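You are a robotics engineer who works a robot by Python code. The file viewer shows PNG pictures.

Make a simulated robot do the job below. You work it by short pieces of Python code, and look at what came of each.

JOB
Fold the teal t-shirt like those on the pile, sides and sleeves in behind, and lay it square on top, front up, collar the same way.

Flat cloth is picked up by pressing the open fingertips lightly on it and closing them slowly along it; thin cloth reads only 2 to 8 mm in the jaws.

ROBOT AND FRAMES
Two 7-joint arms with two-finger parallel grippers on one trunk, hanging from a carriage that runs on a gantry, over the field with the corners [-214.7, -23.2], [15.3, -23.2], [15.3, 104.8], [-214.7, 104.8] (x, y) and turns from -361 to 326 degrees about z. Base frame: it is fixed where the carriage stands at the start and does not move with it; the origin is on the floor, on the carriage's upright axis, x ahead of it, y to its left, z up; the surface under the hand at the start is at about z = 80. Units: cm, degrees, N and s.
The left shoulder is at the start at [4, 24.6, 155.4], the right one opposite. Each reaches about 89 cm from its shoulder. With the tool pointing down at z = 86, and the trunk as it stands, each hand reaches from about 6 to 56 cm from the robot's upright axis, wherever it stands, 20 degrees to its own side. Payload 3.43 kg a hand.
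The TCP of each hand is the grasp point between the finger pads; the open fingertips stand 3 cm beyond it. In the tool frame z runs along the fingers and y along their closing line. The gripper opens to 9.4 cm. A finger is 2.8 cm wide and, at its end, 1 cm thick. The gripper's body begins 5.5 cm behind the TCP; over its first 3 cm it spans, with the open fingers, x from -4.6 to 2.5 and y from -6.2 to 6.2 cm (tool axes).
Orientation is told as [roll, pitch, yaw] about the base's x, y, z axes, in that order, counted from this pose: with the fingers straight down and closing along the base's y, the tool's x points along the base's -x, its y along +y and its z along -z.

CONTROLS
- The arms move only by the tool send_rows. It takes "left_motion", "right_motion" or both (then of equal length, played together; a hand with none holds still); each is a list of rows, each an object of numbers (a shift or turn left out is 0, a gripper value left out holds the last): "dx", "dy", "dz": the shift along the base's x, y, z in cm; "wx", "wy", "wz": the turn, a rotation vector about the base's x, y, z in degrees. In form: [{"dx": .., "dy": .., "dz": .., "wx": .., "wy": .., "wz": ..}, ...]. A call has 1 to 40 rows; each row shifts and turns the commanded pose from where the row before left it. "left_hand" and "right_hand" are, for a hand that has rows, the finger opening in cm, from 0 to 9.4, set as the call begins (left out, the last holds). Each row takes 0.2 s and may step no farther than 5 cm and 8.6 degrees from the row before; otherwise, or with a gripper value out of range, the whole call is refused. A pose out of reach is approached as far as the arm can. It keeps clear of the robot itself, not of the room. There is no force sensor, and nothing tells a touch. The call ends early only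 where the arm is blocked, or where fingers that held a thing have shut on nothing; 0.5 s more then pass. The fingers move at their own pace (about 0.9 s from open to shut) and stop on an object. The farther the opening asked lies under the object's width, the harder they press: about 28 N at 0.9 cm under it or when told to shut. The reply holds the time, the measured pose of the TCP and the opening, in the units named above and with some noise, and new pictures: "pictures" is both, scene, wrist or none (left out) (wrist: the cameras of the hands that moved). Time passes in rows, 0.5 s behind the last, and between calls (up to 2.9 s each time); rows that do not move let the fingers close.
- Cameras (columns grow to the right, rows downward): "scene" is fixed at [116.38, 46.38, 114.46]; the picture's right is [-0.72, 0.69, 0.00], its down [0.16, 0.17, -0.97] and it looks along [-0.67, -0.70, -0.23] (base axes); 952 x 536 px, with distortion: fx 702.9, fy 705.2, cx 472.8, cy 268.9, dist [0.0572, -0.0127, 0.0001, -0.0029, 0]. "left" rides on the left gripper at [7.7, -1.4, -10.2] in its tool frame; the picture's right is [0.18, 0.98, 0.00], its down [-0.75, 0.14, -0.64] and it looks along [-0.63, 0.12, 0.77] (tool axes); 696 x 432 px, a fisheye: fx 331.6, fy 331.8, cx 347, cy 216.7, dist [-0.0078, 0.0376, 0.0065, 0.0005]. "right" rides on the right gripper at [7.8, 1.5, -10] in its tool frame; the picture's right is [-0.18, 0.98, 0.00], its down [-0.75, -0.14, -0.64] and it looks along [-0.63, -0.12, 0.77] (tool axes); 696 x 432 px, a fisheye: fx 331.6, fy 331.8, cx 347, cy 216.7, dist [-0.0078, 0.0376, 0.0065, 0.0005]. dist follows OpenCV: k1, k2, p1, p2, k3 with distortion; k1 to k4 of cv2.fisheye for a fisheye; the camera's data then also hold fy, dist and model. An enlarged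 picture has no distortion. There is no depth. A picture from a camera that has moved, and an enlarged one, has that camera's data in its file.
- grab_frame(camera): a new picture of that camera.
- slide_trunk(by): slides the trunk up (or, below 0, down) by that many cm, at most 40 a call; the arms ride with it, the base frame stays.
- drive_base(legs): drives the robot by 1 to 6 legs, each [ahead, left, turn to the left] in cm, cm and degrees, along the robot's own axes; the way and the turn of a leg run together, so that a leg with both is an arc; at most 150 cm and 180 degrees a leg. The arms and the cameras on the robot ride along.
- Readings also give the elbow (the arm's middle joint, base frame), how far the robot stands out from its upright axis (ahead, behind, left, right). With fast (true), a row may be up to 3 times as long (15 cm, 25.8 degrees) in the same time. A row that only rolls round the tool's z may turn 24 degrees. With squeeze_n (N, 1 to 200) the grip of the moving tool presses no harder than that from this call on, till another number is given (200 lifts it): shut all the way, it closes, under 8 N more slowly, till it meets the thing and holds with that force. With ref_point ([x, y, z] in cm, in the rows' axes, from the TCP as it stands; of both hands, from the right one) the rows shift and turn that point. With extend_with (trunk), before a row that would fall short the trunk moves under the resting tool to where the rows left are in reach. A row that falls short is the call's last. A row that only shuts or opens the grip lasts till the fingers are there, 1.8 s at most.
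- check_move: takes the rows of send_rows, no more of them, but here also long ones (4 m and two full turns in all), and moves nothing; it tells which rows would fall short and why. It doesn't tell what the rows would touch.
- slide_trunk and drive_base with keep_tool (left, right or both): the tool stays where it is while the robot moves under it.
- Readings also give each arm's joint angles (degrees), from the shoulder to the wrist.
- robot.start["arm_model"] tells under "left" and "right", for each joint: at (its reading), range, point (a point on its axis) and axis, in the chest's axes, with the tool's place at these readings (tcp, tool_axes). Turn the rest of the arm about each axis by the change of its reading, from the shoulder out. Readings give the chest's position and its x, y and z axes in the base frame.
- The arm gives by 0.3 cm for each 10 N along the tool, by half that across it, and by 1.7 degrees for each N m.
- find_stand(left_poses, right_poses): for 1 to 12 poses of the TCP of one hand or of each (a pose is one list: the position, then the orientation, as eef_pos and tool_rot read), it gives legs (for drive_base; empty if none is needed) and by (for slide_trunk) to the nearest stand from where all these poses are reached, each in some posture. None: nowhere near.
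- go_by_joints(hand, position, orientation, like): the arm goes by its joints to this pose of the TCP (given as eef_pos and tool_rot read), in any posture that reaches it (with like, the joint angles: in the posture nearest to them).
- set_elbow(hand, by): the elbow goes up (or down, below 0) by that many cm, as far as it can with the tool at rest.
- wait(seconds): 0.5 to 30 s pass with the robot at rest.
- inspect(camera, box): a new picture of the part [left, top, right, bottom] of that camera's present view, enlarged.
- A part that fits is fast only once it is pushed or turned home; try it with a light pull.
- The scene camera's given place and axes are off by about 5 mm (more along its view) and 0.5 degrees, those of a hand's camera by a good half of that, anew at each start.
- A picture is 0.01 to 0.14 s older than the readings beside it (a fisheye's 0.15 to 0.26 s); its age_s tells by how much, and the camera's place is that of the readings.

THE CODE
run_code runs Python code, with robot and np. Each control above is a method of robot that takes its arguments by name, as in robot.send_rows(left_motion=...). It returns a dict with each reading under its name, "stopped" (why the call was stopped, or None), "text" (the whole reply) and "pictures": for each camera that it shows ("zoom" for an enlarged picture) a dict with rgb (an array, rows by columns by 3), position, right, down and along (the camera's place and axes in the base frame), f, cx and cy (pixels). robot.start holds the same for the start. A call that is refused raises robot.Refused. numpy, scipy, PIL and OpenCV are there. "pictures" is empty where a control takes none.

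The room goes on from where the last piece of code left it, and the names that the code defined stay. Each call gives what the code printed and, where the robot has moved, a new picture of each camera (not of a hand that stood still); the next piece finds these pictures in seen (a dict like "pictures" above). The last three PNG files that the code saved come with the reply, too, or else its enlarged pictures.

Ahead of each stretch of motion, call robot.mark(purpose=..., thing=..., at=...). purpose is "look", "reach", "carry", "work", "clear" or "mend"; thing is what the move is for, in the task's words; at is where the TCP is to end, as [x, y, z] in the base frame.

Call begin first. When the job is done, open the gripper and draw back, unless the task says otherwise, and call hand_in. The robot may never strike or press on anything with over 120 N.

Request:
begin()

```text
The code runs in /workdir/runs/start0.
t: 0.0
left_eef_pos: [44.71, 12.3, 103.84]
left_tool_rot: [0.0, -0.1, 0.0]
left_opening: 9.4
left_joint angles: [5.1, -1.5, -16.8, 91.1, 0.0, -96.3, 16.8]
left_elbow: [10.0, 22.8, 121.9]
right_eef_pos: [37.78, -26.79, 106.15]
right_tool_rot: [0.0, 0.0, 0.0]
right_opening: 9.4
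right_joint angles: [-8.9, -1.5, 5.0, 109.9, -3.7, -100.9, -1.5]
right_elbow: [1.8, -24.0, 121.4]
trunk travel left (down, up): [-70.7, 7.4]
robot x, y, heading: [0.49, -0.09, 0.2]
stands out: [50.0, 9.0, 30.0, 33.0]
chest position: [-0.0, -0.0, 155.36]
chest axes: [[1.0, 0.0, 0.0], [0.0, 1.0, 0.0], [0.0, 0.0, 1.0]]
at 0 s; pictures: scene, right, left
```

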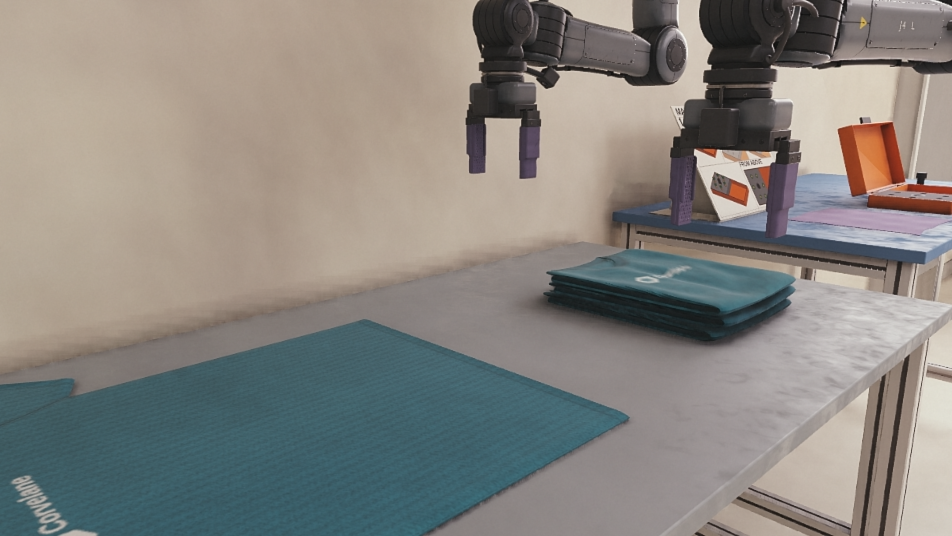

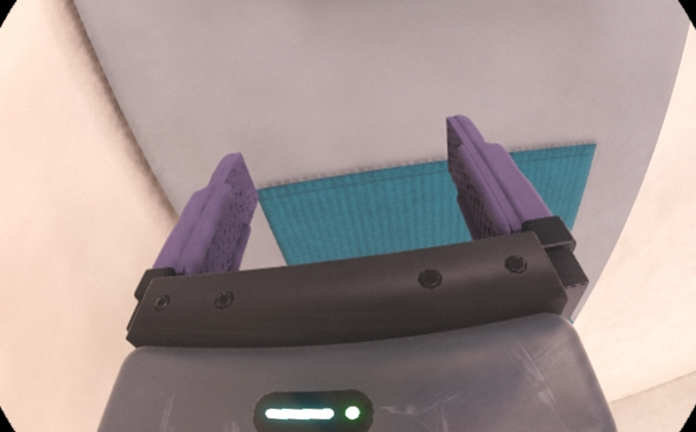

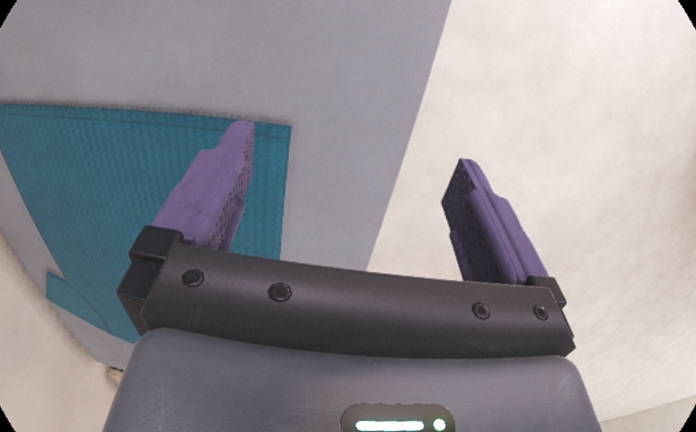

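```python
import numpy as np, cv2, json
from PIL import Image
s=robot.start
for k,v in s.items():
    if k=='pictures':
        for c,p in v.items():
            print(c,{kk:(vv if kk!='rgb' else vv.shape) for kk,vv in p.items()})
    else: print(k,v)
r=robot.inspect(camera='scene',box=[520,220,820,360])
print(r['text'])
print({kk:(vv if kk!='rgb' else vv.shape) for kk,vv in r['pictures']['zoom'].items()})
```

```text
stopped None
text t: 0.0
left_eef_pos: [44.71, 12.3, 103.84]
left_tool_rot: [0.0, -0.1, 0.0]
left_opening: 9.4
left_joint angles: [5.1, -1.5, -16.8, 91.1, 0.0, -96.3, 16.8]
left_elbow: [10.0, 22.8, 121.9]
right_eef_pos: [37.78, -26.79, 106.15]
right_tool_rot: [0.0, 0.0, 0.0]
right_opening: 9.4
right_joint angles: [-8.9, -1.5, 5.0, 109.9, -3.7, -100.9, -1.5]
right_elbow: [1.8, -24.0, 121.4]
trunk travel left (down, up): [-70.7, 7.4]
robot x, y, heading: [0.49, -0.09, 0.2]
stands out: [50.0, 9.0, 30.0, 33.0]
chest position: [-0.0, -0.0, 155.36]
chest axes: [[1.0, 0.0, 0.0], [0.0, 1.0, 0.0], [0.0, 0.0, 1.0]]
t 0.0
left_eef_pos [44.71, 12.3, 103.84]
left_tool_rot [0.0, -0.1, 0.0]
left_opening 9.4
left_joint angles [5.1, -1.5, -16.8, 91.1, 0.0, -96.3, 16.8]
left_elbow [10.0, 22.8, 121.9]
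right_eef_pos [37.78, -26.79, 106.15]
right_tool_rot [0.0, 0.0, 0.0]
right_opening 9.4
right_joint angles [-8.9, -1.5, 5.0, 109.9, -3.7, -100.9, -1.5]
right_elbow [1.8, -24.0, 121.4]
trunk travel left (down, up) [-70.7, 7.4]
robot x, y, heading [0.49, -0.09, 0.2]
stands out [50.0, 9.0, 30.0, 33.0]
chest position [-0.0, -0.0, 155.36]
chest axes [[1.0, 0.0, 0.0], [0.0, 1.0, 0.0], [0.0, 0.0, 1.0]]
scene {'position': array([116.38,  46.38, 114.46]), 'right': array([-0.7208,  0.6932,  0.    ]), 'down': array([ 0.1609,  0.1673, -0.9727]), 'along': array([-0.6742, -0.7011, -0.2321]), 'f': 702.9, 'cx': 472.8, 'cy': 268.9, 'fy': 705.2, 'dist': array([ 0.0572, -0.0127,  0.0001, -0.0029,  0.    ]), 'model': 'radial', 'age_s': 0.09, 'rgb': (536, 952, 3)}
right {'position': array([ 30.01, -25.36, 116.19]), 'right': array([1.834e-01, 9.830e-01, 9.000e-04]), 'down': array([ 0.7543, -0.1412,  0.6412]), 'along': array([ 0.6304, -0.1169, -0.7674]), 'f': 331.6, 'cx': 347.0, 'cy': 216.7, 'fy': 331.8, 'dist': array([-0.0078,  0.0376,  0.0065,  0.0005]), 'model': 'fisheye', 'age_s': 0.168, 'rgb': (432, 696, 3)}
left {'position': array([ 36.97,  10.77, 113.9 ]), 'right': array([-1.843e-01,  9.829e-01,  8.000e-04]), 'down': array([0.7531, 0.1407, 0.6426]), 'along': array([ 0.6315,  0.1189, -0.7662]), 'f': 331.6, 'cx': 347.0, 'cy': 216.7, 'fy': 331.8, 'dist': array([-0.0078,  0.0376,  0.0065,  0.0005]), 'model': 'fisheye', 'age_s': 0.221, 'rgb': (432, 696, 3)}
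arm_model {'left': {'at': [5.13, -1.52, -16.81, 91.05, 0.01, -96.33, 16.83], 'range': [[-66.0, 170.0], [-23.0, 147.0], [-147.0, 147.0], [2.0, 144.0], [-84.0, 84.0], [-115.0, 115.0], [-172.0, 172.0]], 'point': [[4.0, 17.32, 0.0], [4.0, 24.62, 0.0], [4.91, 24.35, -10.12], [10.01, 22.81, -33.44], [37.26, 14.55, -33.39], [44.69, 12.29, -32.52], [44.7, 12.29, -38.02]], 'axis': [[0.0, -1.0, 0.0], [0.996, 0.0, 0.0894], [-0.0894, 0.0266, 0.9956], [-0.2903, -0.9569, -0.0005], [-0.1069, 0.0319, 0.9938], [-0.2901, -0.957, -0.0005], [-0.0013, -0.0001, 1.0]], 'slides': [False, False, False, False, False, False, False], 'tcp': [44.71, 12.29, -51.52], 'tool_axes': [[-1.0, 0.0005, -0.0013], [0.0005, 1.0, 0.0001], [0.0013, 0.0001, -1.0]]}, 'right': {'at': [-8.89, -1.49, 4.98, 109.85, -3.67, -100.9, -1.55], 'range': [[-66.0, 170.0], [-23.0, 147.0], [-147.0, 147.0], [2.0, 144.0], [-84.0, 84.0], [-115.0, 115.0], [-172.0, 172.0]], 'point': [[4.0, -17.32, 0.0], [4.0, -24.62, 0.0], [2.43, -24.35, -10.04], [1.84, -24.01, -33.95], [30.11, -26.58, -31.68], [37.78, -26.79, -30.21], [37.78, -26.79, -35.71]], 'axis': [[0.0, -1.0, 0.0], [-0.988, 0.0, 0.1545], [-0.1545, 0.026, -0.9877], [-0.0897, -0.9959, -0.0122], [0.1889, -0.005, -0.982], [-0.0269, -0.9996, -0.0001], [-0.0003, 0.0001, -1.0]], 'slides': [False, False, False, False, False, False, False], 'tcp': [37.78, -26.79, -49.21], 'tool_axes': [[-1.0, -0.0001, 0.0003], [-0.0001, 1.0, 0.0001], [-0.0003, 0.0001, -1.0]]}}
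3.21 times; it has an f, cx and cy of its own
{'position': array([116.38,  46.38, 114.46]), 'right': array([-0.7208,  0.6932,  0.    ]), 'down': array([ 0.1609,  0.1673, -0.9727]), 'along': array([-0.6742, -0.7011, -0.2321]), 'f': 2253.4, 'cx': -151.4, 'cy': 200.8, 'age_s': 0.09, 'rgb': (537, 952, 3)}
at 0 s; pictures: 002_zoom.png
```

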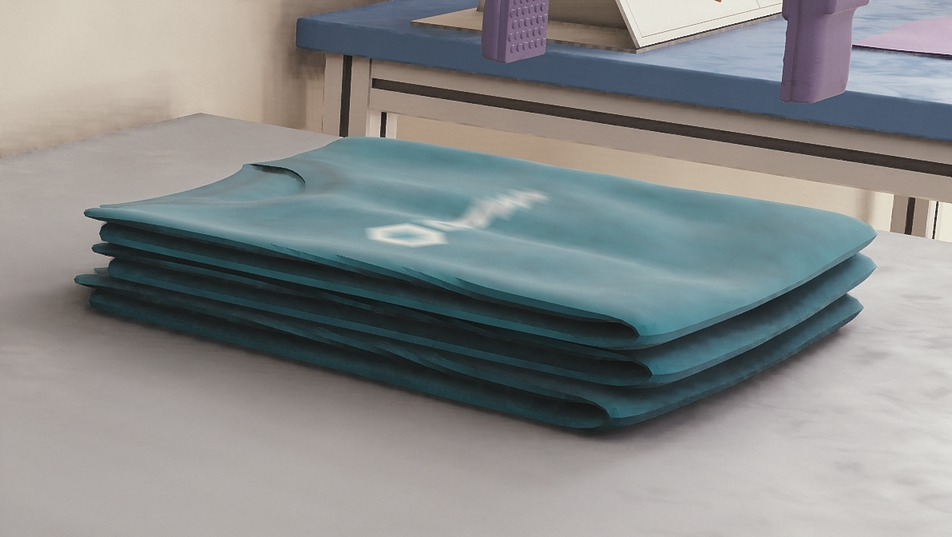

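```python
def proj(cam,P):
    P=np.asarray(P,float); d=P-np.asarray(cam['position'])
    x=d@np.asarray(cam['right']); y=d@np.asarray(cam['down']); z=d@np.asarray(cam['along'])
    f=cam['f']; fy=cam.get('fy',f); m=cam.get('model')
    if m=='fisheye':
        k=cam['dist']; r=np.hypot(x,y); th=np.arctan2(r,z)
        td=th*(1+k[0]*th**2+k[1]*th**4+k[2]*th**6+k[3]*th**8)
        s=td/np.maximum(r,1e-9); u=f*x*s+cam['cx']; v=fy*y*s+cam['cy']; ok=th<1.3
    else:
        zz=np.where(z>1e-3,z,1e-3); a=x/zz;b=y/zz; ok=(z>1e-3)&(a*a+b*b<1.5)
        if m=='radial':
            k1,k2,p1,p2,k3=cam['dist']; r2=a*a+b*b; R=1+k1*r2+k2*r2**2+k3*r2**3
            a,b=a*R+2*p1*a*b+p2*(r2+2*a*a), b*R+p1*(r2+2*b*b)+2*p2*a*b
        u=f*a+cam['cx']; v=fy*b+cam['cy']
    return u,v,ok
def ray(cam,u,v):
    f=cam['f']; fy=cam.get('fy',f); m=cam.get('model')
    K=np.array([[f,0,cam['cx']],[0,fy,cam['cy']],[0,0,1.]])
    if m=='fisheye':
        a=(u-cam['cx'])/f;b=(v-cam['cy'])/fy; td=np.hypot(a,b); th=td; k=cam['dist']
        for _ in range(30):
            g=th*(1+k[0]*th**2+k[1]*th**4+k[2]*th**6+k[3]*th**8)-td
            th-=g/(1+3*k[0]*th**2+5*k[1]*th**4+7*k[2]*th**6+9*k[3]*th**8)
        d=np.array([a/max(td,1e-9)*np.sin(th),b/max(td,1e-9)*np.sin(th),np.cos(th)])
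    elif m=='radial':
        a,b=cv2.undistortPoints(np.array([[[u,v]]],float),K,np.array(cam['dist'],float))[0,0]; d=np.array([a,b,1])
    else: d=np.array([(u-cam['cx'])/f,(v-cam['cy'])/fy,1])
    w=d[0]*np.asarray(cam['right'])+d[1]*np.asarray(cam['down'])+d[2]*np.asarray(cam['along'])
    return w/np.linalg.norm(w)
def hit(cam,u,v,z=80):
    d=ray(cam,u,v); p=np.asarray(cam['position']); return p+d*(z-p[2])/d[2]
def tri(*obs):
    A=np.zeros((3,3));b=np.zeros(3)
    for cam,u,v in obs:
        d=ray(cam,u,v); M=np.eye(3)-np.outer(d,d); A+=M; b+=M@np.asarray(cam['position'])
    P=np.linalg.solve(A,b)
    return P,[float(np.linalg.norm(np.cross(P-np.asarray(c['position']),ray(c,u,v)))) for c,u,v in obs]
def ortho(cam,xr=(-30,140),yr=(-70,30),z=80,s=6,grid=10,name=None):
    xs=np.arange(xr[0],xr[1],1/s); ys=np.arange(yr[1],yr[0],-1/s)
    X,Y=np.meshgrid(xs,ys); P=np.stack([X,Y,np.full_like(X,z)],-1)
    u,v,ok=proj(cam,P); u=np.where(ok,u,-9).astype('f4'); v=np.where(ok,v,-9).astype('f4')
    im=cv2.remap(np.ascontiguousarray(cam['rgb']),u,v,cv2.INTER_CUBIC)
    if grid:
        o=im.copy()
        for x in range(int(np.ceil(xr[0]/grid)*grid),int(xr[1]),grid):
            c=int(round((x-xr[0])*s)); cv2.line(o,(c,0),(c,o.shape[0]),(255,255,0),1)
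        for y in range(int(np.ceil(yr[0]/grid)*grid),int(yr[1])+1,grid):
            c=int(round((yr[1]-y)*s)); cv2.line(o,(0,c),(o.shape[1],c),(255,255,0),1)
        im=cv2.addWeighted(o,.3,im,.7,0)
        for x in range(int(np.ceil(xr[0]/grid)*grid),int(xr[1]),grid):
            cv2.putText(im,str(x),(int((x-xr[0])*s)+2,12),0,.4,(255,0,0),1)
        for y in range(int(np.ceil(yr[0]/grid)*grid),int(yr[1])+1,grid):
            cv2.putText(im,str(y),(2,int((yr[1]-y)*s)-2),0,.4,(255,0,0),1)
    if name: Image.fromarray(im).save(name)
    return im
P0=robot.start['pictures']
for c in P0: ortho(P0[c],xr=(-40,150),yr=(-80,30),name=f'o_{c}.png')
S=P0['scene']
for n,uv in dict(hemR=(364,319.5),hemL=(629,418),tabfar=(582,242),tabnear=(951,304),armpit=(72,396),sl=(74,379)).items(): print(n,hit(S,*uv))
print(tri((S,364,319.5),(P0['right'],258,190)))
print(tri((S,629,418),(P0['right'],596,143),(P0['left'],291,126)))
```

```text
hemR [ 53.39547614 -44.54540897  80.        ]
hemL [53.28112182  5.97962095 80.        ]
tabfar [-23.62499866 -59.60661531  80.        ]
tabnear [-25.1766996  18.1061148  80.       ]
armpit [ 95.54538953 -43.92072393  80.        ]
sl [ 93.79018366 -49.54723689  80.        ]
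(array([ 53.73422784, -42.80672249,  79.89349827]), [0.9206741632890494, 0.9206741632890413])
(array([53.13310175,  6.88838131, 80.00928209]), [0.857362739353571, 0.4220158017779183, 0.5575213840541678])
at 0 s; pictures: o_scene.png, o_right.png, o_left.png
```

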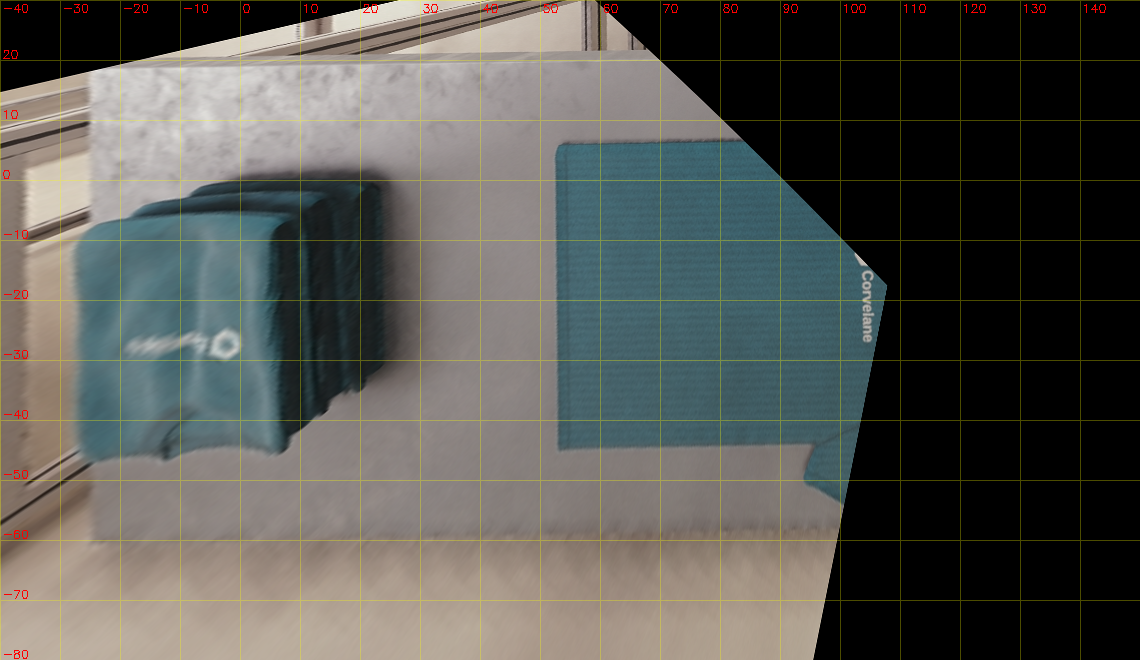

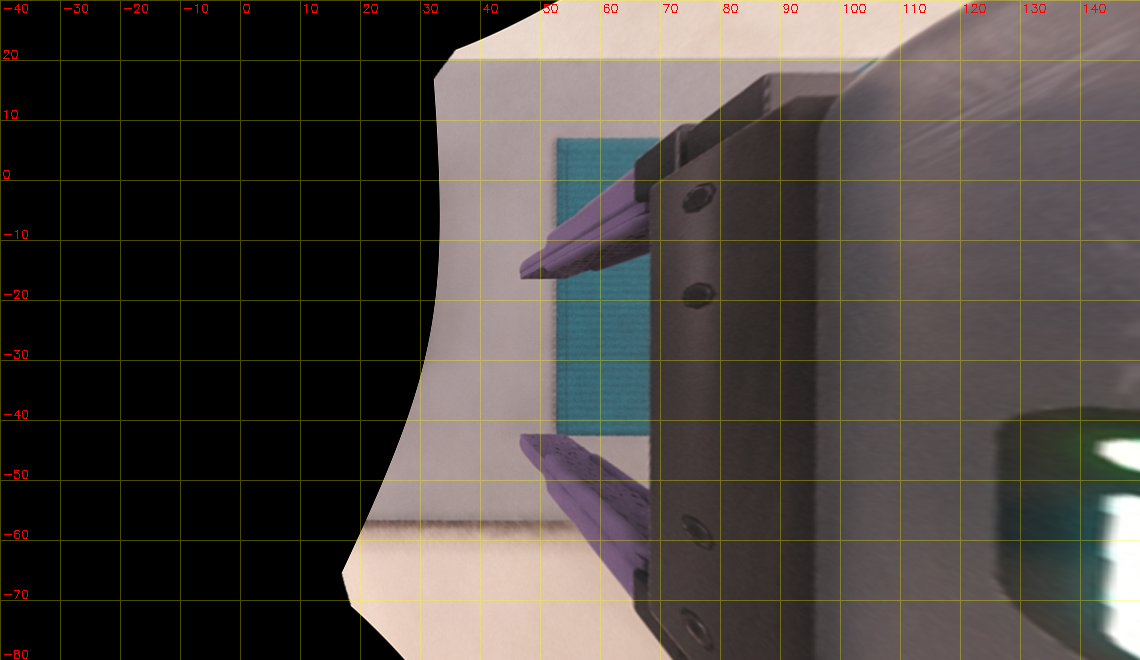

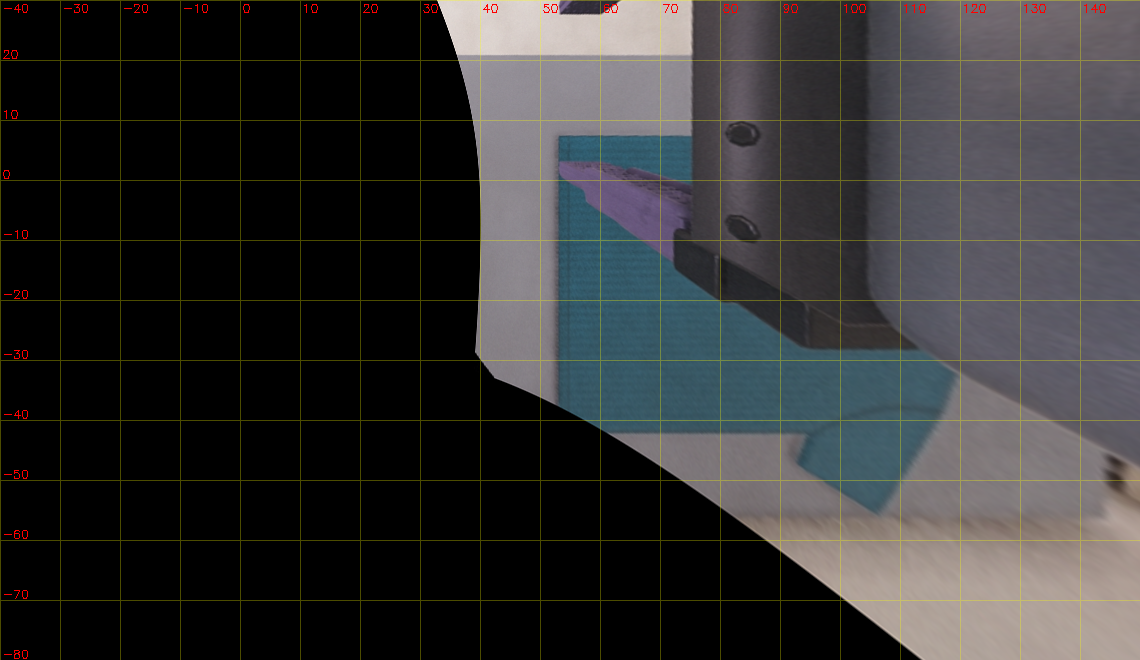

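```python
Z={}
for n,c,b in [('hem','scene',[540,370,660,450]),('slv','left',[20,250,180,400]),('slv2','scene',[0,350,160,440])]:
    r=robot.inspect(camera=c,box=b); Z[n]=r['pictures']['zoom']; print(r['text'])
```

```text
6.76 times; it has an f, cx and cy of its own
1.98 times; it has an f, cx and cy of its own
6.02 times; it has an f, cx and cy of its own
at 0 s; pictures: 003_zoom.png, 004_zoom.png, 005_zoom.png
```

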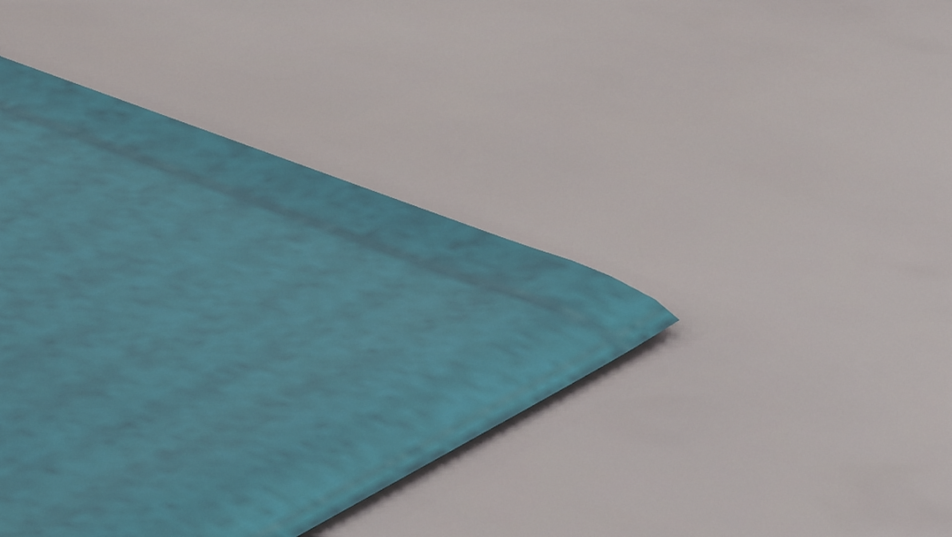

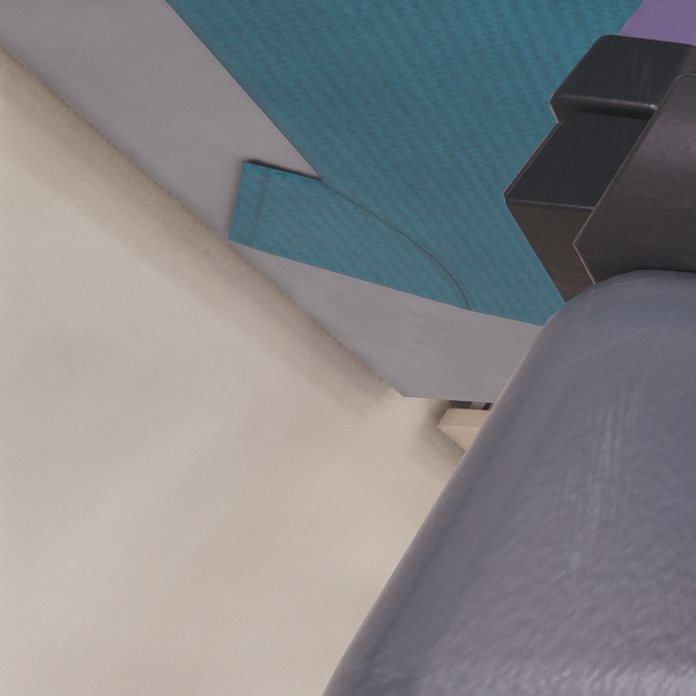

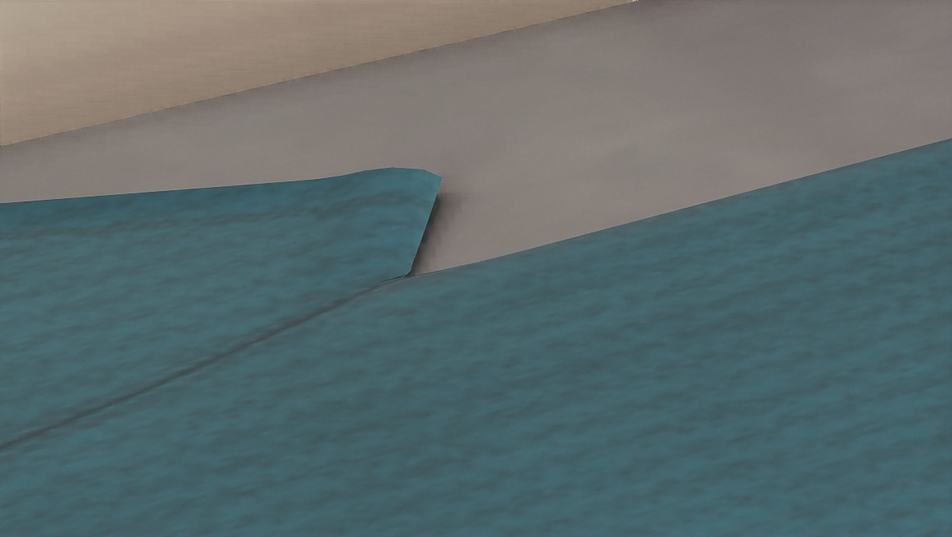

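```python
for n,c,b in [('p1','scene',[530,235,690,325]),('p2','scene',[660,255,820,345]),('logo','scene',[0,440,170,536])]:
    r=robot.inspect(camera=c,box=b); Z[n]=r['pictures']['zoom']; print(r['text'])
```

```text
5.97 times; it has an f, cx and cy of its own
6.00 times; it has an f, cx and cy of its own
5.63 times; it has an f, cx and cy of its own
at 0 s; pictures: 006_zoom.png, 007_zoom.png, 008_zoom.png
```

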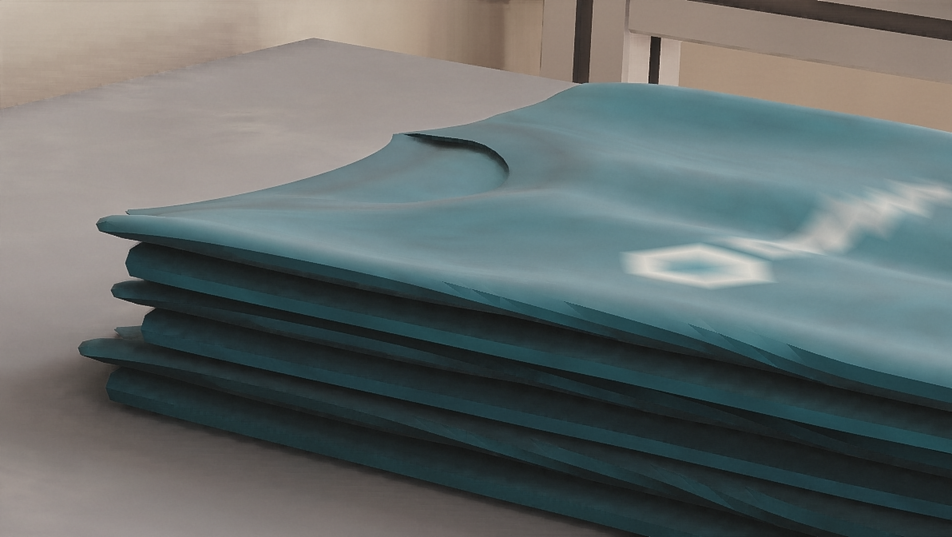

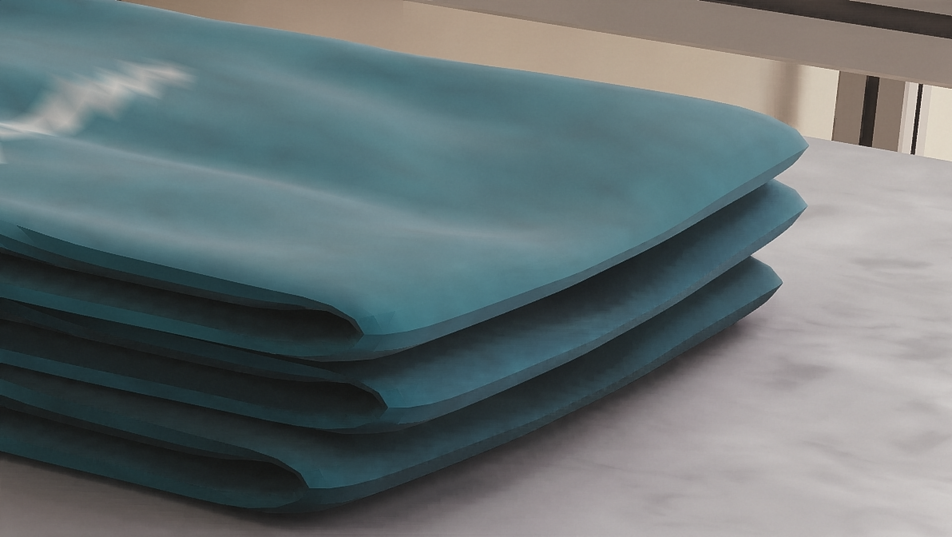

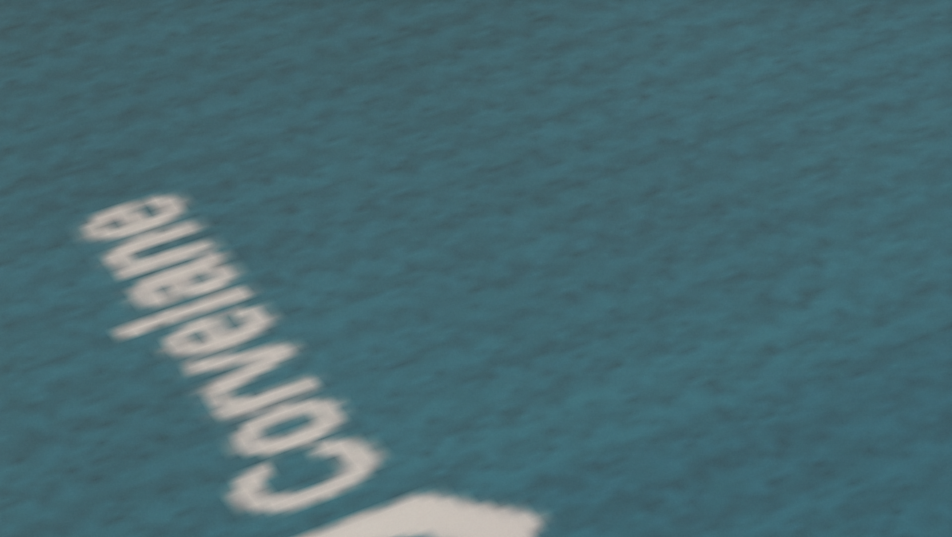

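```python
for n,c,b in [('fL','scene',[650,130,820,250]),('fR','scene',[450,110,560,190]),('hemR','scene',[310,295,420,355])]:
    r=robot.inspect(camera=c,box=b); Z[n]=r['pictures']['zoom']; print(r['text'])
print('pile bottom',hit(Z['p2'],310,505,80.3),hit(Z['p2'],765,305,80.3),hit(Z['p1'],112,400,80.3))
for z in (85,86,86.5,87,88):
    print(z,[np.round(hit(Z[n],u,v,z)[:2],1) for n,u,v in [('p1',97,222),('p1',590,84),('p2',365,335),('p2',807,146),('p1',395,134),('p1',128,210)]])
Lp=np.array(s['left_eef_pos']);Rp=np.array(s['right_eef_pos'])
for n,p in (('fL',Lp),('fR',Rp)):
    for dx in (-1.4,1.4):
        for dy in (-5.7,-4.7,4.7,5.7):
            u,v,_=proj(Z[n],p+[dx,dy,-3]); print(n,dx,dy,round(float(u)),round(float(v)))
```

```text
4.50 times; it has an f, cx and cy of its own
6.76 times; it has an f, cx and cy of its own
8.71 times; it has an f, cx and cy of its own
pile bottom [22.86086272 -0.25861479 80.3       ] [-2.67033354  0.20871271 80.3       ] [ 24.86884831 -29.6243181   80.3       ]
85 [array([ 23.2, -31.8]), array([ -4.3, -33.1]), array([23.2,  1. ]), array([-3.1,  0.7]), array([  7. , -32.9]), array([ 21.3, -32.1])]
86 [array([ 26.3, -29.1]), array([ -0.2, -30.4]), array([26.4,  2.5]), array([0.9, 2.3]), array([ 10.7, -30.2]), array([ 24.6, -29.5])]
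86.5 [array([ 27.9, -27.8]), array([  1.8, -29. ]), array([28. ,  3.3]), array([2.9, 3. ]), array([ 12.5, -28.9]), array([ 26.2, -28.1])]
87 [array([ 29.5, -26.5]), array([  3.9, -27.7]), array([29.5,  4. ]), array([5. , 3.8]), array([ 14.4, -27.5]), array([ 27.8, -26.8])]
88 [array([ 32.7, -23.8]), array([  8., -25.]), array([32.7,  5.6]), array([9. , 5.4]), array([ 18.1, -24.8]), array([ 31. , -24.1])]
fL -1.4 -5.7 292 417
fL -1.4 -4.7 328 422
fL -1.4 4.7 703 472
fL -1.4 5.7 747 478
fL 1.4 -5.7 235 431
fL 1.4 -4.7 271 436
fL 1.4 4.7 651 488
fL 1.4 5.7 695 495
fR -1.4 -5.7 385 428
fR -1.4 -4.7 416 431
fR -1.4 4.7 721 462
fR -1.4 5.7 756 466
fR 1.4 -5.7 300 436
fR 1.4 -4.7 331 439
fR 1.4 4.7 637 472
fR 1.4 5.7 671 476
at 0 s; pictures: 009_zoom.png, 010_zoom.png, 011_zoom.png
```

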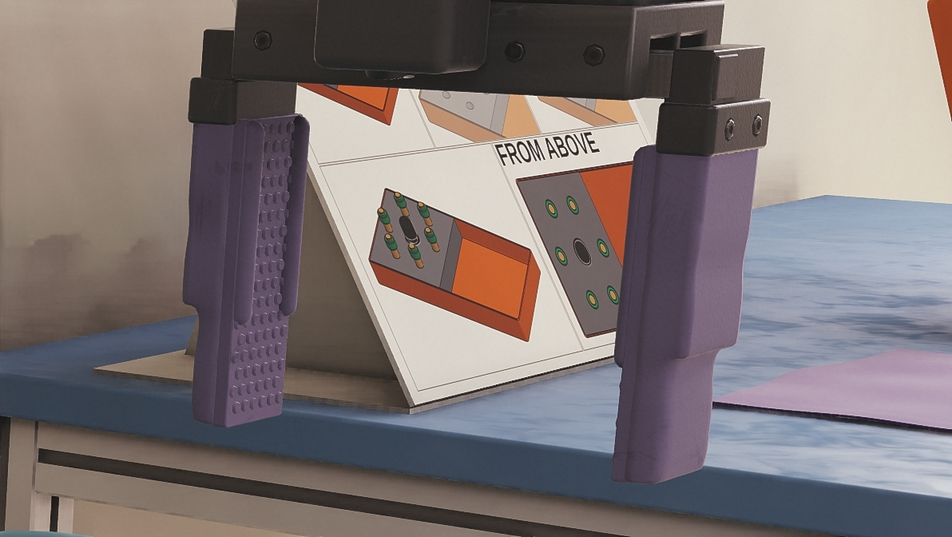

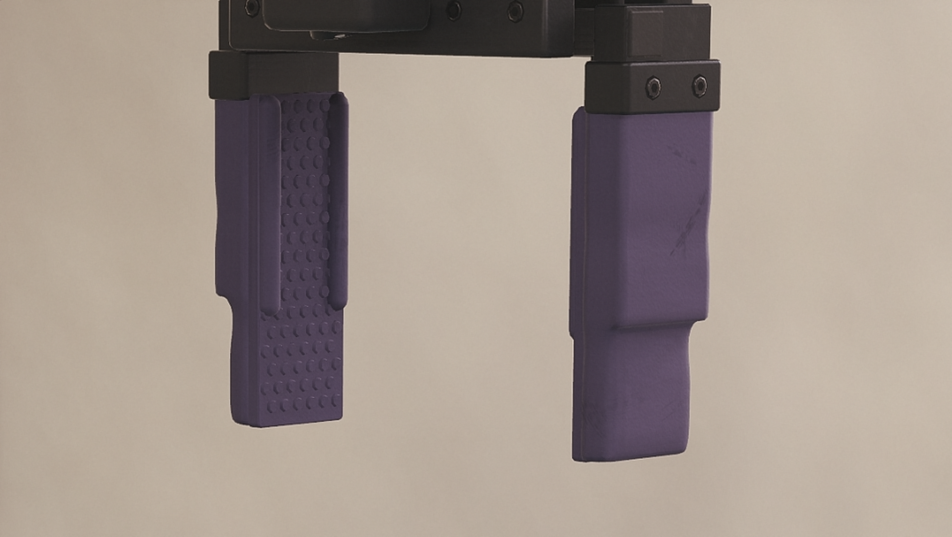

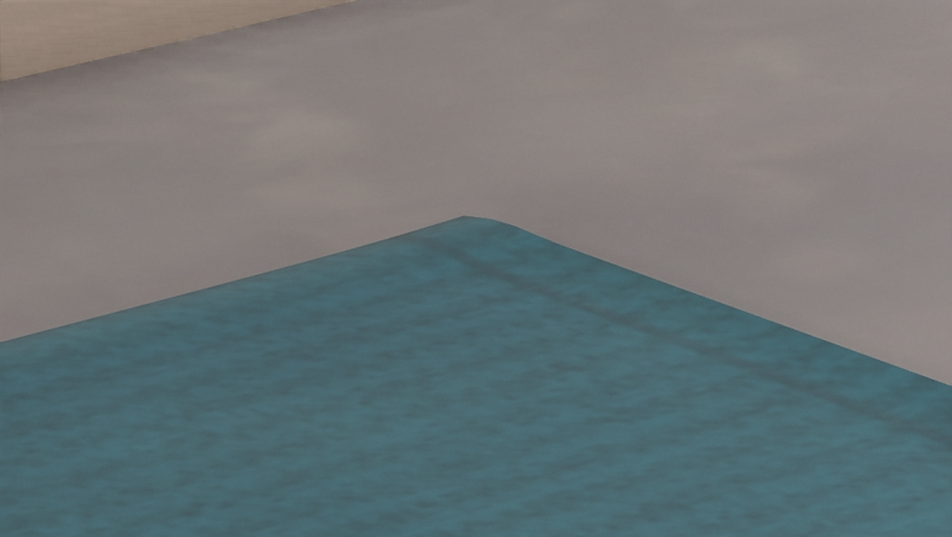

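```python
from scipy.spatial.transform import Rotation as Rot
from scipy.optimize import least_squares
def adj(cam,p):
    R=Rot.from_rotvec(np.radians(p[:3])).as_matrix(); c=dict(cam)
    for k in ('right','down','along'): c[k]=R@np.asarray(cam[k])
    c['position']=np.asarray(cam['position'])+p[3:6]; return c
cal=[(Z['fL'],Lp+[-1.4,-4.7,-3],(282,415)),(Z['fL'],Lp+[1.4,-4.7,-3],(222,427)),(Z['fL'],Lp+[1.4,4.7,-3],(612,482)),
     (Z['fR'],Rp+[-1.4,-4.7,-3],(343,419)),(Z['fR'],Rp+[1.4,-4.7,-3],(258,428)),(Z['fR'],Rp+[1.4,4.7,-3],(572,461))]
hL=tri((P0['right'],596,143),(P0['left'],291,126)); print(hL)
for z in (80,80.4,80.8): print(z,hit(P0['right'],596,143,z),hit(P0['left'],291,126,z),hit(P0['right'],258,190,z))
def res(p):
    e=[]
    for c,P,uv in cal:
        u,v,_=proj(adj(c,p),P); e+=[(u-uv[0])/c['f']*1000/1.0,(v-uv[1])/c['f']*1000/1.0]
    for c,uv,P in ((Z['hem'],(679,320),(hit(P0['right'],596,143,80.4)+hit(P0['left'],291,126,80.4))/2),(Z['hemR'],(466,216),hit(P0['right'],258,190,80.4))):
        u,v,_=proj(adj(c,p),P); e+=[(u-uv[0])/c['f']*1000/3,(v-uv[1])/c['f']*1000/3]
    return np.r_[e,p[:3]/0.6,p[3:]/0.5]
o=least_squares(res,np.zeros(6)); SC=o.x; print(SC.round(2),o.fun.round(1))
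sc=lambda c: adj(c,SC)
print('hem',hit(sc(Z['hem']),679,320,80.4),hit(sc(Z['hemR']),466,216,80.4))
print('table',hit(sc(S),582,242),hit(sc(S),951,304),hit(sc(S),660,535),hit(sc(S),0,374))
print('pile bottom',hit(sc(Z['p2']),310,505,80.3),hit(sc(Z['p2']),765,305,80.3),hit(sc(Z['p1']),112,400,80.3))
for z in (84.5,85,85.5,86):
    print(z,[np.round(hit(sc(Z[n]),u,v,z)[:2],1) for n,u,v in [('p1',97,222),('p1',590,84),('p2',365,335),('p2',807,146),('p1',395,134),('p1',128,210)]])
print('shirt',[np.round(hit(Z['slv'],u,v,80.5)[:2],1) for u,v in [(322,178),(245,160),(229,240),(470,310),(545,324)]], hit(Z['slv'],403,397))
print('logo',[np.round(hit(sc(Z['logo']),u,v,80.8)[:2],1) for u,v in [(130,212),(310,480),(420,495)]])
```

```text
(array([53.12764417,  7.42870866, 79.59452742]), [0.12294222001973543, 0.1229422200197132])
80 [52.73008526  7.03462494 80.        ] [53.06988672  7.4463744  80.        ] [ 52.82937846 -41.9541025   80.        ]
80.4 [52.47896522  6.67657437 80.4       ] [52.87991755  7.48559122 80.4       ] [ 52.57716095 -41.77069159  80.4       ]
80.8 [52.22784519  6.31852381 80.8       ] [52.68994839  7.52480805 80.8       ] [ 52.32494345 -41.58728067  80.8       ]
[ 0.16  0.16 -0.71 -0.72 -0.38 -0.35] [ 0.6  0.1  1.4  0.5 -1.6 -0.1  0.3  0.1  0.2 -0.1 -1.2 -0.2  0.1 -0.8
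  1.2  0.1  0.3  0.3 -1.2 -1.4 -0.8 -0.7]
hem [53.08344184  7.32095619 80.4       ] [ 52.80926689 -42.12841039  80.4       ]
table [-24.75088582 -57.41388267  80.        ] [-26.22373595  19.59961449  80.        ] [69.07453021 20.53896055 80.        ] [ 97.98732067 -56.26897442  80.        ]
pile bottom [22.05953662  0.90194399 80.3       ] [-3.56183347  1.58521131 80.3       ] [ 23.92307945 -28.11746985  80.3       ]
84.5 [array([ 20.8, -31.4]), array([ -7.3, -32.6]), array([20.9,  1.4]), array([-6. ,  1.3]), array([  4.3, -32.5]), array([ 18.9, -31.8])]
85 [array([ 22.4, -30.1]), array([ -5.2, -31.3]), array([22.5,  2.1]), array([-3.9,  2.1]), array([  6.1, -31.2]), array([ 20.5, -30.5])]
85.5 [array([ 24. , -28.8]), array([ -3.1, -29.9]), array([24.1,  2.9]), array([-1.9,  2.9]), array([  8. , -29.9]), array([ 22.2, -29.2])]
86 [array([ 25.6, -27.5]), array([ -1. , -28.6]), array([25.7,  3.6]), array([0.2, 3.6]), array([  9.9, -28.5]), array([ 23.8, -27.8])]
shirt [array([ 93.3, -41.3]), array([ 91.7, -46.2]), array([105.4, -54.8]), array([116.1, -38. ]), array([118.1, -31.2])] [144.82060121 -56.39492536  80.        ]
logo [array([103.2, -23.8]), array([103.4, -13.5]), array([102.4, -11.9])]
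at 0 s; pictures: none, as the robot has not moved
```

```python
AM=s['arm_model']
def rotm(a,t):
    a=np.asarray(a,float); a=a/np.linalg.norm(a); K=np.array([[0,-a[2],a[1]],[a[2],0,-a[0]],[-a[1],a[0],0]])
    return np.eye(3)+np.sin(t)*K+(1-np.cos(t))*K@K
def fk(h,q):
    m=AM[h]; R=np.eye(3); t=np.zeros(3); pts=[];axs=[]
    for i in range(7):
        p=np.array(m['point'][i]); a=np.array(m['axis'][i]); pts.append(R@p+t); axs.append(R@a)
        Ri=rotm(a,np.radians(q[i]-m['at'][i])); t=R@(p-Ri@p)+t; R=R@Ri
    return R@np.array(m['tcp'])+t, R@np.array(m['tool_axes']).T, np.array(pts),np.array(axs)
R0=np.diag([-1.,1,-1])
def toolR(rpy): return Rot.from_euler('xyz',rpy,degrees=True).as_matrix()@R0
def ik(h,P,R,stand,q0=None,it=80):
    x,y,hd,cz=stand; Rz=rotm([0,0,1],np.radians(hd)); p=Rz.T@(np.array(P,float)-[x,y,cz]); Rt=Rz.T@R
    rg=np.array(AM[h]['range']); q=np.array(q0 if q0 is not None else AM[h]['at'],float); mid=rg.mean(1); half=(rg[:,1]-rg[:,0])/2
    for k in range(it):
        t,Rc,pts,axs=fk(h,q); e=np.r_[p-t,20*Rot.from_matrix(Rt@Rc.T).as_rotvec()]
        J=np.vstack([np.cross(axs,t-pts).T,20*axs.T]); Ji=J.T@np.linalg.inv(J@J.T+4*np.eye(6))
        g=-((q-mid)/half)**5*0.15*(k<it-15)
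        dq=Ji@e+(np.eye(7)-Ji@J)@g; dq*=min(1,0.25/np.abs(dq).max())
        q=np.clip(q+np.degrees(dq),rg[:,0]+1,rg[:,1]-1)
    t,Rc,pts,axs=fk(h,q); e=np.r_[p-t,20*Rot.from_matrix(Rt@Rc.T).as_rotvec()]
    mar=np.minimum(q-rg[:,0],rg[:,1]-q)
    return q,np.linalg.norm(e),mar,pts@Rz.T+[x,y,cz],pts
def test(stand,L,Rr):
    for h,ps in (('left',L),('right',Rr)):
        q=None
        for p in ps:
            q,e,mar,pw,pc=ik(h,p[:3],toolR(p[3:]),stand,q)
            print(' ',h,p,'err %.1f'%e,q.round(0),'minmar %.0f'%mar.min(),'elbow',pw[3].round(0),'wrist(chest)',pc[5].round(0))
Lp_=[[90,-31,83,0,0,0],[90,-29,138,0,0,0],[90,-4,110,0,0,0],[90,-31,83,30,0,0]]
Rp_=[[29,-31,83,0,0,0],[29,-29,138,0,0,0],[29,-4,110,0,0,0],[29,-31,83,30,0,0]]
for st in [(15,8,-90,130),(15,8,-70,130),(15,0,-60,130),(15,-10,-45,130)]:
    print(st); test(st,Lp_,Rp_)
print(robot.find_stand(left_poses=Lp_,right_poses=Rp_))
```

```text
(15, 8, -90, 130)
  left [90, -31, 83, 0, 0, 0] err 0.0 [ 32.  34.  44.  40.  22. -85.  15.] minmar 30 elbow [ 60. -12. 108.] wrist(chest) [ 39.  75. -28.]
  left [90, -29, 138, 0, 0, 0] err 12.3 [  91.   58.   -3.   49.    3. -114.   30.] minmar 1 elbow [ 68. -14. 133.] wrist(chest) [37. 75. 29.]
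  left [90, -4, 110, 0, 0, 0] err 11.4 [   7.   39.   78.   98.    0. -114.    9.] minmar 1 elbow [ 63.   0. 106.] wrist(chest) [12. 75.  1.]
  left [90, -31, 83, 30, 0, 0] err 2.9 [ 52.  44.   6.   5.  -0. -85.  47.] minmar 3 elbow [ 63. -17. 117.] wrist(chest) [ 46.  73. -29.]
  right [29, -31, 83, 0, 0, 0] err 0.0 [ 15. -17. -43.  75. -10. -98. -35.] minmar 6 elbow [  2.  -7. 100.] wrist(chest) [ 39.  14. -28.]
  right [29, -29, 138, 0, 0, 0] err 31.3 [  86.  -22.  -24.   85.   16. -114.  -58.] minmar 1 elbow [  4. -27. 131.] wrist(chest) [38.  3. 34.]
  right [29, -4, 110, 0, 0, 0] err 16.1 [  13.  -22.  -79.  125.    8. -114.  -14.] minmar 1 elbow [  6.  -3. 101.] wrist(chest) [12. 12. -0.]
  right [29, -31, 83, 30, 0, 0] err 9.6 [  26.  -22.  -26.   50.   18. -112.  -69.] minmar 1 elbow [  4. -12. 103.] wrist(chest) [ 50.   7. -34.]
(15, 8, -70, 130)
  left [90, -31, 83, 0, 0, 0] err 1.8 [ 54.  25.  16.  17.  -0. -73.  41.] minmar 15 elbow [ 63.  -7. 115.] wrist(chest) [ 60.  56. -27.]
  left [90, -29, 138, 0, 0, 0] err 1.2 [ 110.   29.  -10.    9.    0. -114.   39.] minmar 1 elbow [ 64.  -7. 143.] wrist(chest) [60. 58. 27.]
  left [90, -4, 110, 0, 0, 0] err 12.4 [106.  85. -91.  73. -83.  -3. 149.] minmar 1 elbow [ 73.  18. 132.] wrist(chest) [39. 67.  1.]
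  left [90, -31, 83, 30, 0, 0] err 29.4 [  76.   19. -146.   10.  -20.   68.  171.] minmar 1 elbow [ 59. -13. 120.] wrist(chest) [ 67.  45. -23.]
  right [29, -31, 83, 0, 0, 0] err 0.0 [   8.   -5.  -33.   93.   -0. -103.  -37.] minmar 12 elbow [ 0. -9. 97.] wrist(chest) [ 41.  -0. -28.]
  right [29, -29, 138, 0, 0, 0] err 36.3 [  87.  -22.  -14.  103.   10. -114.  -42.] minmar 1 elbow [ 16. -29. 131.] wrist(chest) [30. -6. 37.]
  right [29, -4, 110, 0, 0, 0] err 22.8 [  20.  -21.  -71.  135.   13. -114.   -2.] minmar 1 elbow [ 11. -10. 102.] wrist(chest) [15.  6.  4.]
  right [29, -31, 83, 30, 0, 0] err 2.3 [  16.  -17.  -16.   74.   19. -114.  -65.] minmar 1 elbow [  7. -12. 100.] wrist(chest) [ 50.  -3. -30.]
(15, 0, -60, 130)
  left [90, -31, 83, 0, 0, 0] err 0.6 [ 59.  20.  11.  10.   0. -71.  38.] minmar 8 elbow [ 63. -10. 117.] wrist(chest) [ 64.  49. -28.]
  left [90, -29, 138, 0, 0, 0] err 1.3 [ 113.   20.  -19.    3.   23. -114.   13.] minmar 1 elbow [ 62. -11. 145.] wrist(chest) [62. 50. 28.]
  left [90, -4, 110, 0, 0, 0] err 75.0 [  78.  -22.  -91.    3.   83. -114. -135.] minmar 1 elbow [ 40. -25. 124.] wrist(chest) [62. -1. -4.]
  left [90, -31, 83, 30, 0, 0] err 5.8 [ 56.  18. -12.  19.  -0. -90.  48.] minmar 17 elbow [ 61. -11. 114.] wrist(chest) [ 66.  43. -27.]
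  right [29, -31, 83, 0, 0, 0] err 0.0 [  -3.    3.  -36.  108.    2. -104.  -25.] minmar 11 elbow [ -4. -16.  96.] wrist(chest) [ 34.  -3. -28.]
  right [29, -29, 138, 0, 0, 0] err 77.3 [ 132.  -16.   14.  143.   17. -114.  -20.] minmar 1 elbow [ 14. -31. 154.] wrist(chest) [ -6. -31.  25.]
  right [29, -4, 110, 0, 0, 0] err 22.9 [  24.  -22.  -82.  136.   22. -114.   16.] minmar 1 elbow [ 16. -19. 103.] wrist(chest) [10.  7.  4.]
  right [29, -31, 83, 30, 0, 0] err 3.4 [   0.  -14.  -16.   96.   18. -114.  -58.] minmar 1 elbow [  5. -14.  97.] wrist(chest) [ 42.  -8. -30.]
(15, -10, -45, 130)
  left [90, -31, 83, 0, 0, 0] err 0.6 [ 61.  11.   6.  10.   0. -71.  33.] minmar 8 elbow [ 61. -12. 117.] wrist(chest) [ 67.  38. -28.]
  left [90, -29, 138, 0, 0, 0] err 0.9 [ 112.   15.    3.    3.  -20. -114.   51.] minmar 1 elbow [ 62. -10. 145.] wrist(chest) [66. 40. 27.]
  left [90, -4, 110, 0, 0, 0] err 83.7 [ 135.   96.   93.   85.  -83. -114.  170.] minmar 1 elbow [ 56.  31. 125.] wrist(chest) [-26.  60. -22.]
  left [90, -31, 83, 30, 0, 0] err 58.5 [ 169.  146.  146.   79.   15. -114.   10.] minmar 1 elbow [ 45.  19. 101.] wrist(chest) [ 27.  33. -52.]
  right [29, -31, 83, 0, 0, 0] err 0.0 [ -13.   12.  -42.  121.   -1. -103.   -1.] minmar 12 elbow [ -7. -30.  97.] wrist(chest) [ 25.  -5. -28.]
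  right [29, -29, 138, 0, 0, 0] err 31.0 [ 78. -22. -10. 102.   9. 114.   0.] minmar 1 elbow [ 32. -43. 127.] wrist(chest) [36. -8. 33.]
  right [29, -4, 110, 0, 0, 0] err 39.6 [ 125.  -22. -107.   88.   83.  114.   41.] minmar 1 elbow [ 29. -37. 147.] wrist(chest) [24. 20. 12.]
  right [29, -31, 83, 30, 0, 0] err 44.4 [  73.  -22. -146.   51.   83.  114.    2.] minmar 1 elbow [ 31. -40. 119.] wrist(chest) [ 41.  14. -27.]
{'stopped': None, 'text': 'legs: None\nby: None', 'legs': None, 'by': None, 'pictures': {}}
at 0 s; pictures: scene
```

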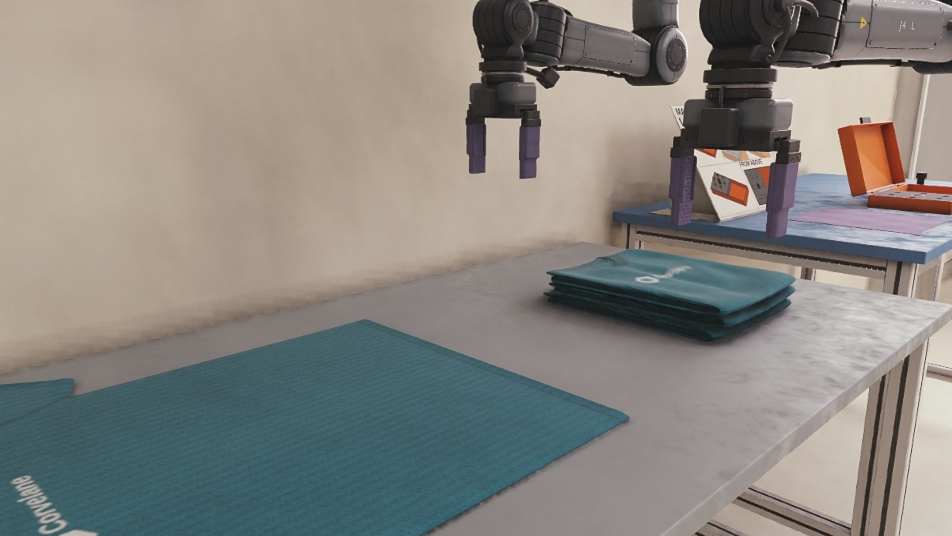

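```python
def test(stand,L,Rr):
    for h,ps in (('left',L),('right',Rr)):
        for p in ps:
            q,e,mar,pw,pc=ik(h,p[:3],toolR(p[3:]),stand,None)
            print(' ',h,p,'err %.1f'%e,q.round(0),'minmar %.0f'%mar.min(),'elbow',pw[3].round(0),'wrist(chest)',pc[5].round(0))
st=(0,0,0,132);print(st); test(st,[[55,-4,83,0,0,0],[55,-4,110,0,0,0],[29,-4,86,0,0,0]],[[55,-31,83,0,0,0],[55,-31,110,0,0,0],[29,-31,86,0,0,0]])
for st in [(15,-23,50,132),(15,-23,60,132),(15,-23,70,134),(15,-23,80,135)]:
    print(st); test(st,[[29,-4,83,0,0,0],[29,-4,93,0,0,0]],[[90,-4,83,0,0,0],[90,-4,93,0,0,0]])
r=robot.find_stand(left_poses=[[29,-4,83,0,0,0],[29,-4,90,0,0,0]],right_poses=[[90,-4,83,0,0,0],[90,-4,90,0,0,0]]); print(r['text'])
r=robot.find_stand(left_poses=[[55,-4,83,0,0,0],[29,-4,86,0,0,0]],right_poses=[[55,-31,83,0,0,0],[29,-31,86,0,0,0]]); print(r['text'])
```

```text
(0, 0, 0, 132)
  left [55, -4, 83, 0, 0, 0] err 0.0 [ 34. -16. -23.  51. -14. -87.  41.] minmar 7 elbow [ 24.  14. 107.] wrist(chest) [ 55.  -4. -30.]
  left [55, -4, 110, 0, 0, 0] err 5.3 [  45.  -18.  -26.   77.   11. -114.   22.] minmar 1 elbow [ 28.  13. 111.] wrist(chest) [55. -4. -3.]
  left [29, -4, 86, 0, 0, 0] err 0.0 [   2.    3.  -53.  107.   11. -106.   43.] minmar 9 elbow [ 7. 24. 98.] wrist(chest) [ 29.  -4. -27.]
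  right [55, -31, 83, 0, 0, 0] err 0.0 [ 21.   3.   7.  75.  -3. -96.  -5.] minmar 19 elbow [ 19. -27. 102.] wrist(chest) [ 55. -31. -30.]
  right [55, -31, 110, 0, 0, 0] err 9.8 [  37.    5.    5.   97.    2. -114.   -8.] minmar 1 elbow [ 27. -28. 107.] wrist(chest) [ 55. -31.  -2.]
  right [29, -31, 86, 0, 0, 0] err 0.0 [ -23.    4.    4.  126.   23. -104.  -24.] minmar 11 elbow [ -6. -27. 100.] wrist(chest) [ 29. -31. -27.]
(15, -23, 50, 132)
  left [29, -4, 83, 0, 0, 0] err 0.0 [ -11.   11.  -47.  116.   -3. -101.    2.] minmar 14 elbow [-7. -5. 98.] wrist(chest) [ 24.   1. -30.]
  left [29, -4, 93, 0, 0, 0] err 1.7 [  -5.   10.  -51.  128.    4. -114.   -2.] minmar 1 elbow [-4. -3. 98.] wrist(chest) [ 24.   1. -20.]
  right [90, -4, 83, 0, 0, 0] err 0.0 [ 47.  13.  14.  30.   9. -79.  22.] minmar 28 elbow [ 60. -21. 112.] wrist(chest) [ 63. -45. -30.]
  right [90, -4, 93, 0, 0, 0] err 0.0 [ 44.  13.  11.  52.  13. -98.  20.] minmar 17 elbow [ 59. -22. 110.] wrist(chest) [ 63. -45. -20.]
(15, -23, 60, 132)
  left [29, -4, 83, 0, 0, 0] err 0.0 [  -7.    7.  -52.  111.   -5. -101.   -3.] minmar 14 elbow [-7. -8. 98.] wrist(chest) [ 23.  -3. -30.]
  left [29, -4, 93, 0, 0, 0] err 1.8 [  -1.    5.  -56.  123.    4. -114.   -7.] minmar 1 elbow [-4. -6. 98.] wrist(chest) [ 23.  -3. -20.]
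  right [90, -4, 83, 0, 0, 0] err 0.0 [ 34.  17.  25.  49.  17. -87.  13.] minmar 28 elbow [ 58. -20. 107.] wrist(chest) [ 54. -55. -30.]
  right [90, -4, 93, 0, 0, 0] err 0.0 [  32.   19.   23.   66.   12. -103.   19.] minmar 12 elbow [ 59. -21. 107.] wrist(chest) [ 54. -55. -20.]
(15, -23, 70, 134)
  left [29, -4, 83, 0, 0, 0] err 0.0 [ -4.   3. -56. 103.  -9. -98.  -5.] minmar 17 elbow [ -6. -12. 100.] wrist(chest) [ 23.  -7. -32.]
  left [29, -4, 93, 0, 0, 0] err 0.1 [   0.    2.  -61.  116.    3. -114.  -12.] minmar 1 elbow [ -5. -10. 100.] wrist(chest) [ 23.  -7. -22.]
  right [90, -4, 83, 0, 0, 0] err 0.0 [ 24.  20.  39.  57.  19. -88.   8.] minmar 27 elbow [ 57. -18. 107.] wrist(chest) [ 44. -64. -32.]
  right [90, -4, 93, 0, 0, 0] err 0.0 [  22.   22.   37.   73.   12. -104.   16.] minmar 11 elbow [ 58. -20. 107.] wrist(chest) [ 44. -64. -22.]
(15, -23, 80, 135)
  left [29, -4, 83, 0, 0, 0] err 0.0 [ -1.  -0. -60.  97. -13. -96.  -7.] minmar 19 elbow [ -5. -15. 101.] wrist(chest) [ 21. -10. -33.]
  left [29, -4, 93, 0, 0, 0] err 0.0 [   2.   -2.  -65.  110.    2. -112.  -17.] minmar 3 elbow [ -4. -13. 101.] wrist(chest) [ 21. -10. -23.]
  right [90, -4, 83, 0, 0, 0] err 0.0 [ 16.  22.  53.  61.  21. -88.   2.] minmar 27 elbow [ 56. -16. 106.] wrist(chest) [ 32. -71. -33.]
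  right [90, -4, 93, 0, 0, 0] err 0.0 [  13.   24.   52.   77.   13. -105.   11.] minmar 10 elbow [ 57. -17. 106.] wrist(chest) [ 32. -71. -23.]
legs: [[15.26, -15.0, 0.0], [0.0, 0.0, 60.0]]
by: -30.0
legs: [[15.0, -7.5, 0.0]]
by: -20.0
at 0 s; pictures: scene
```

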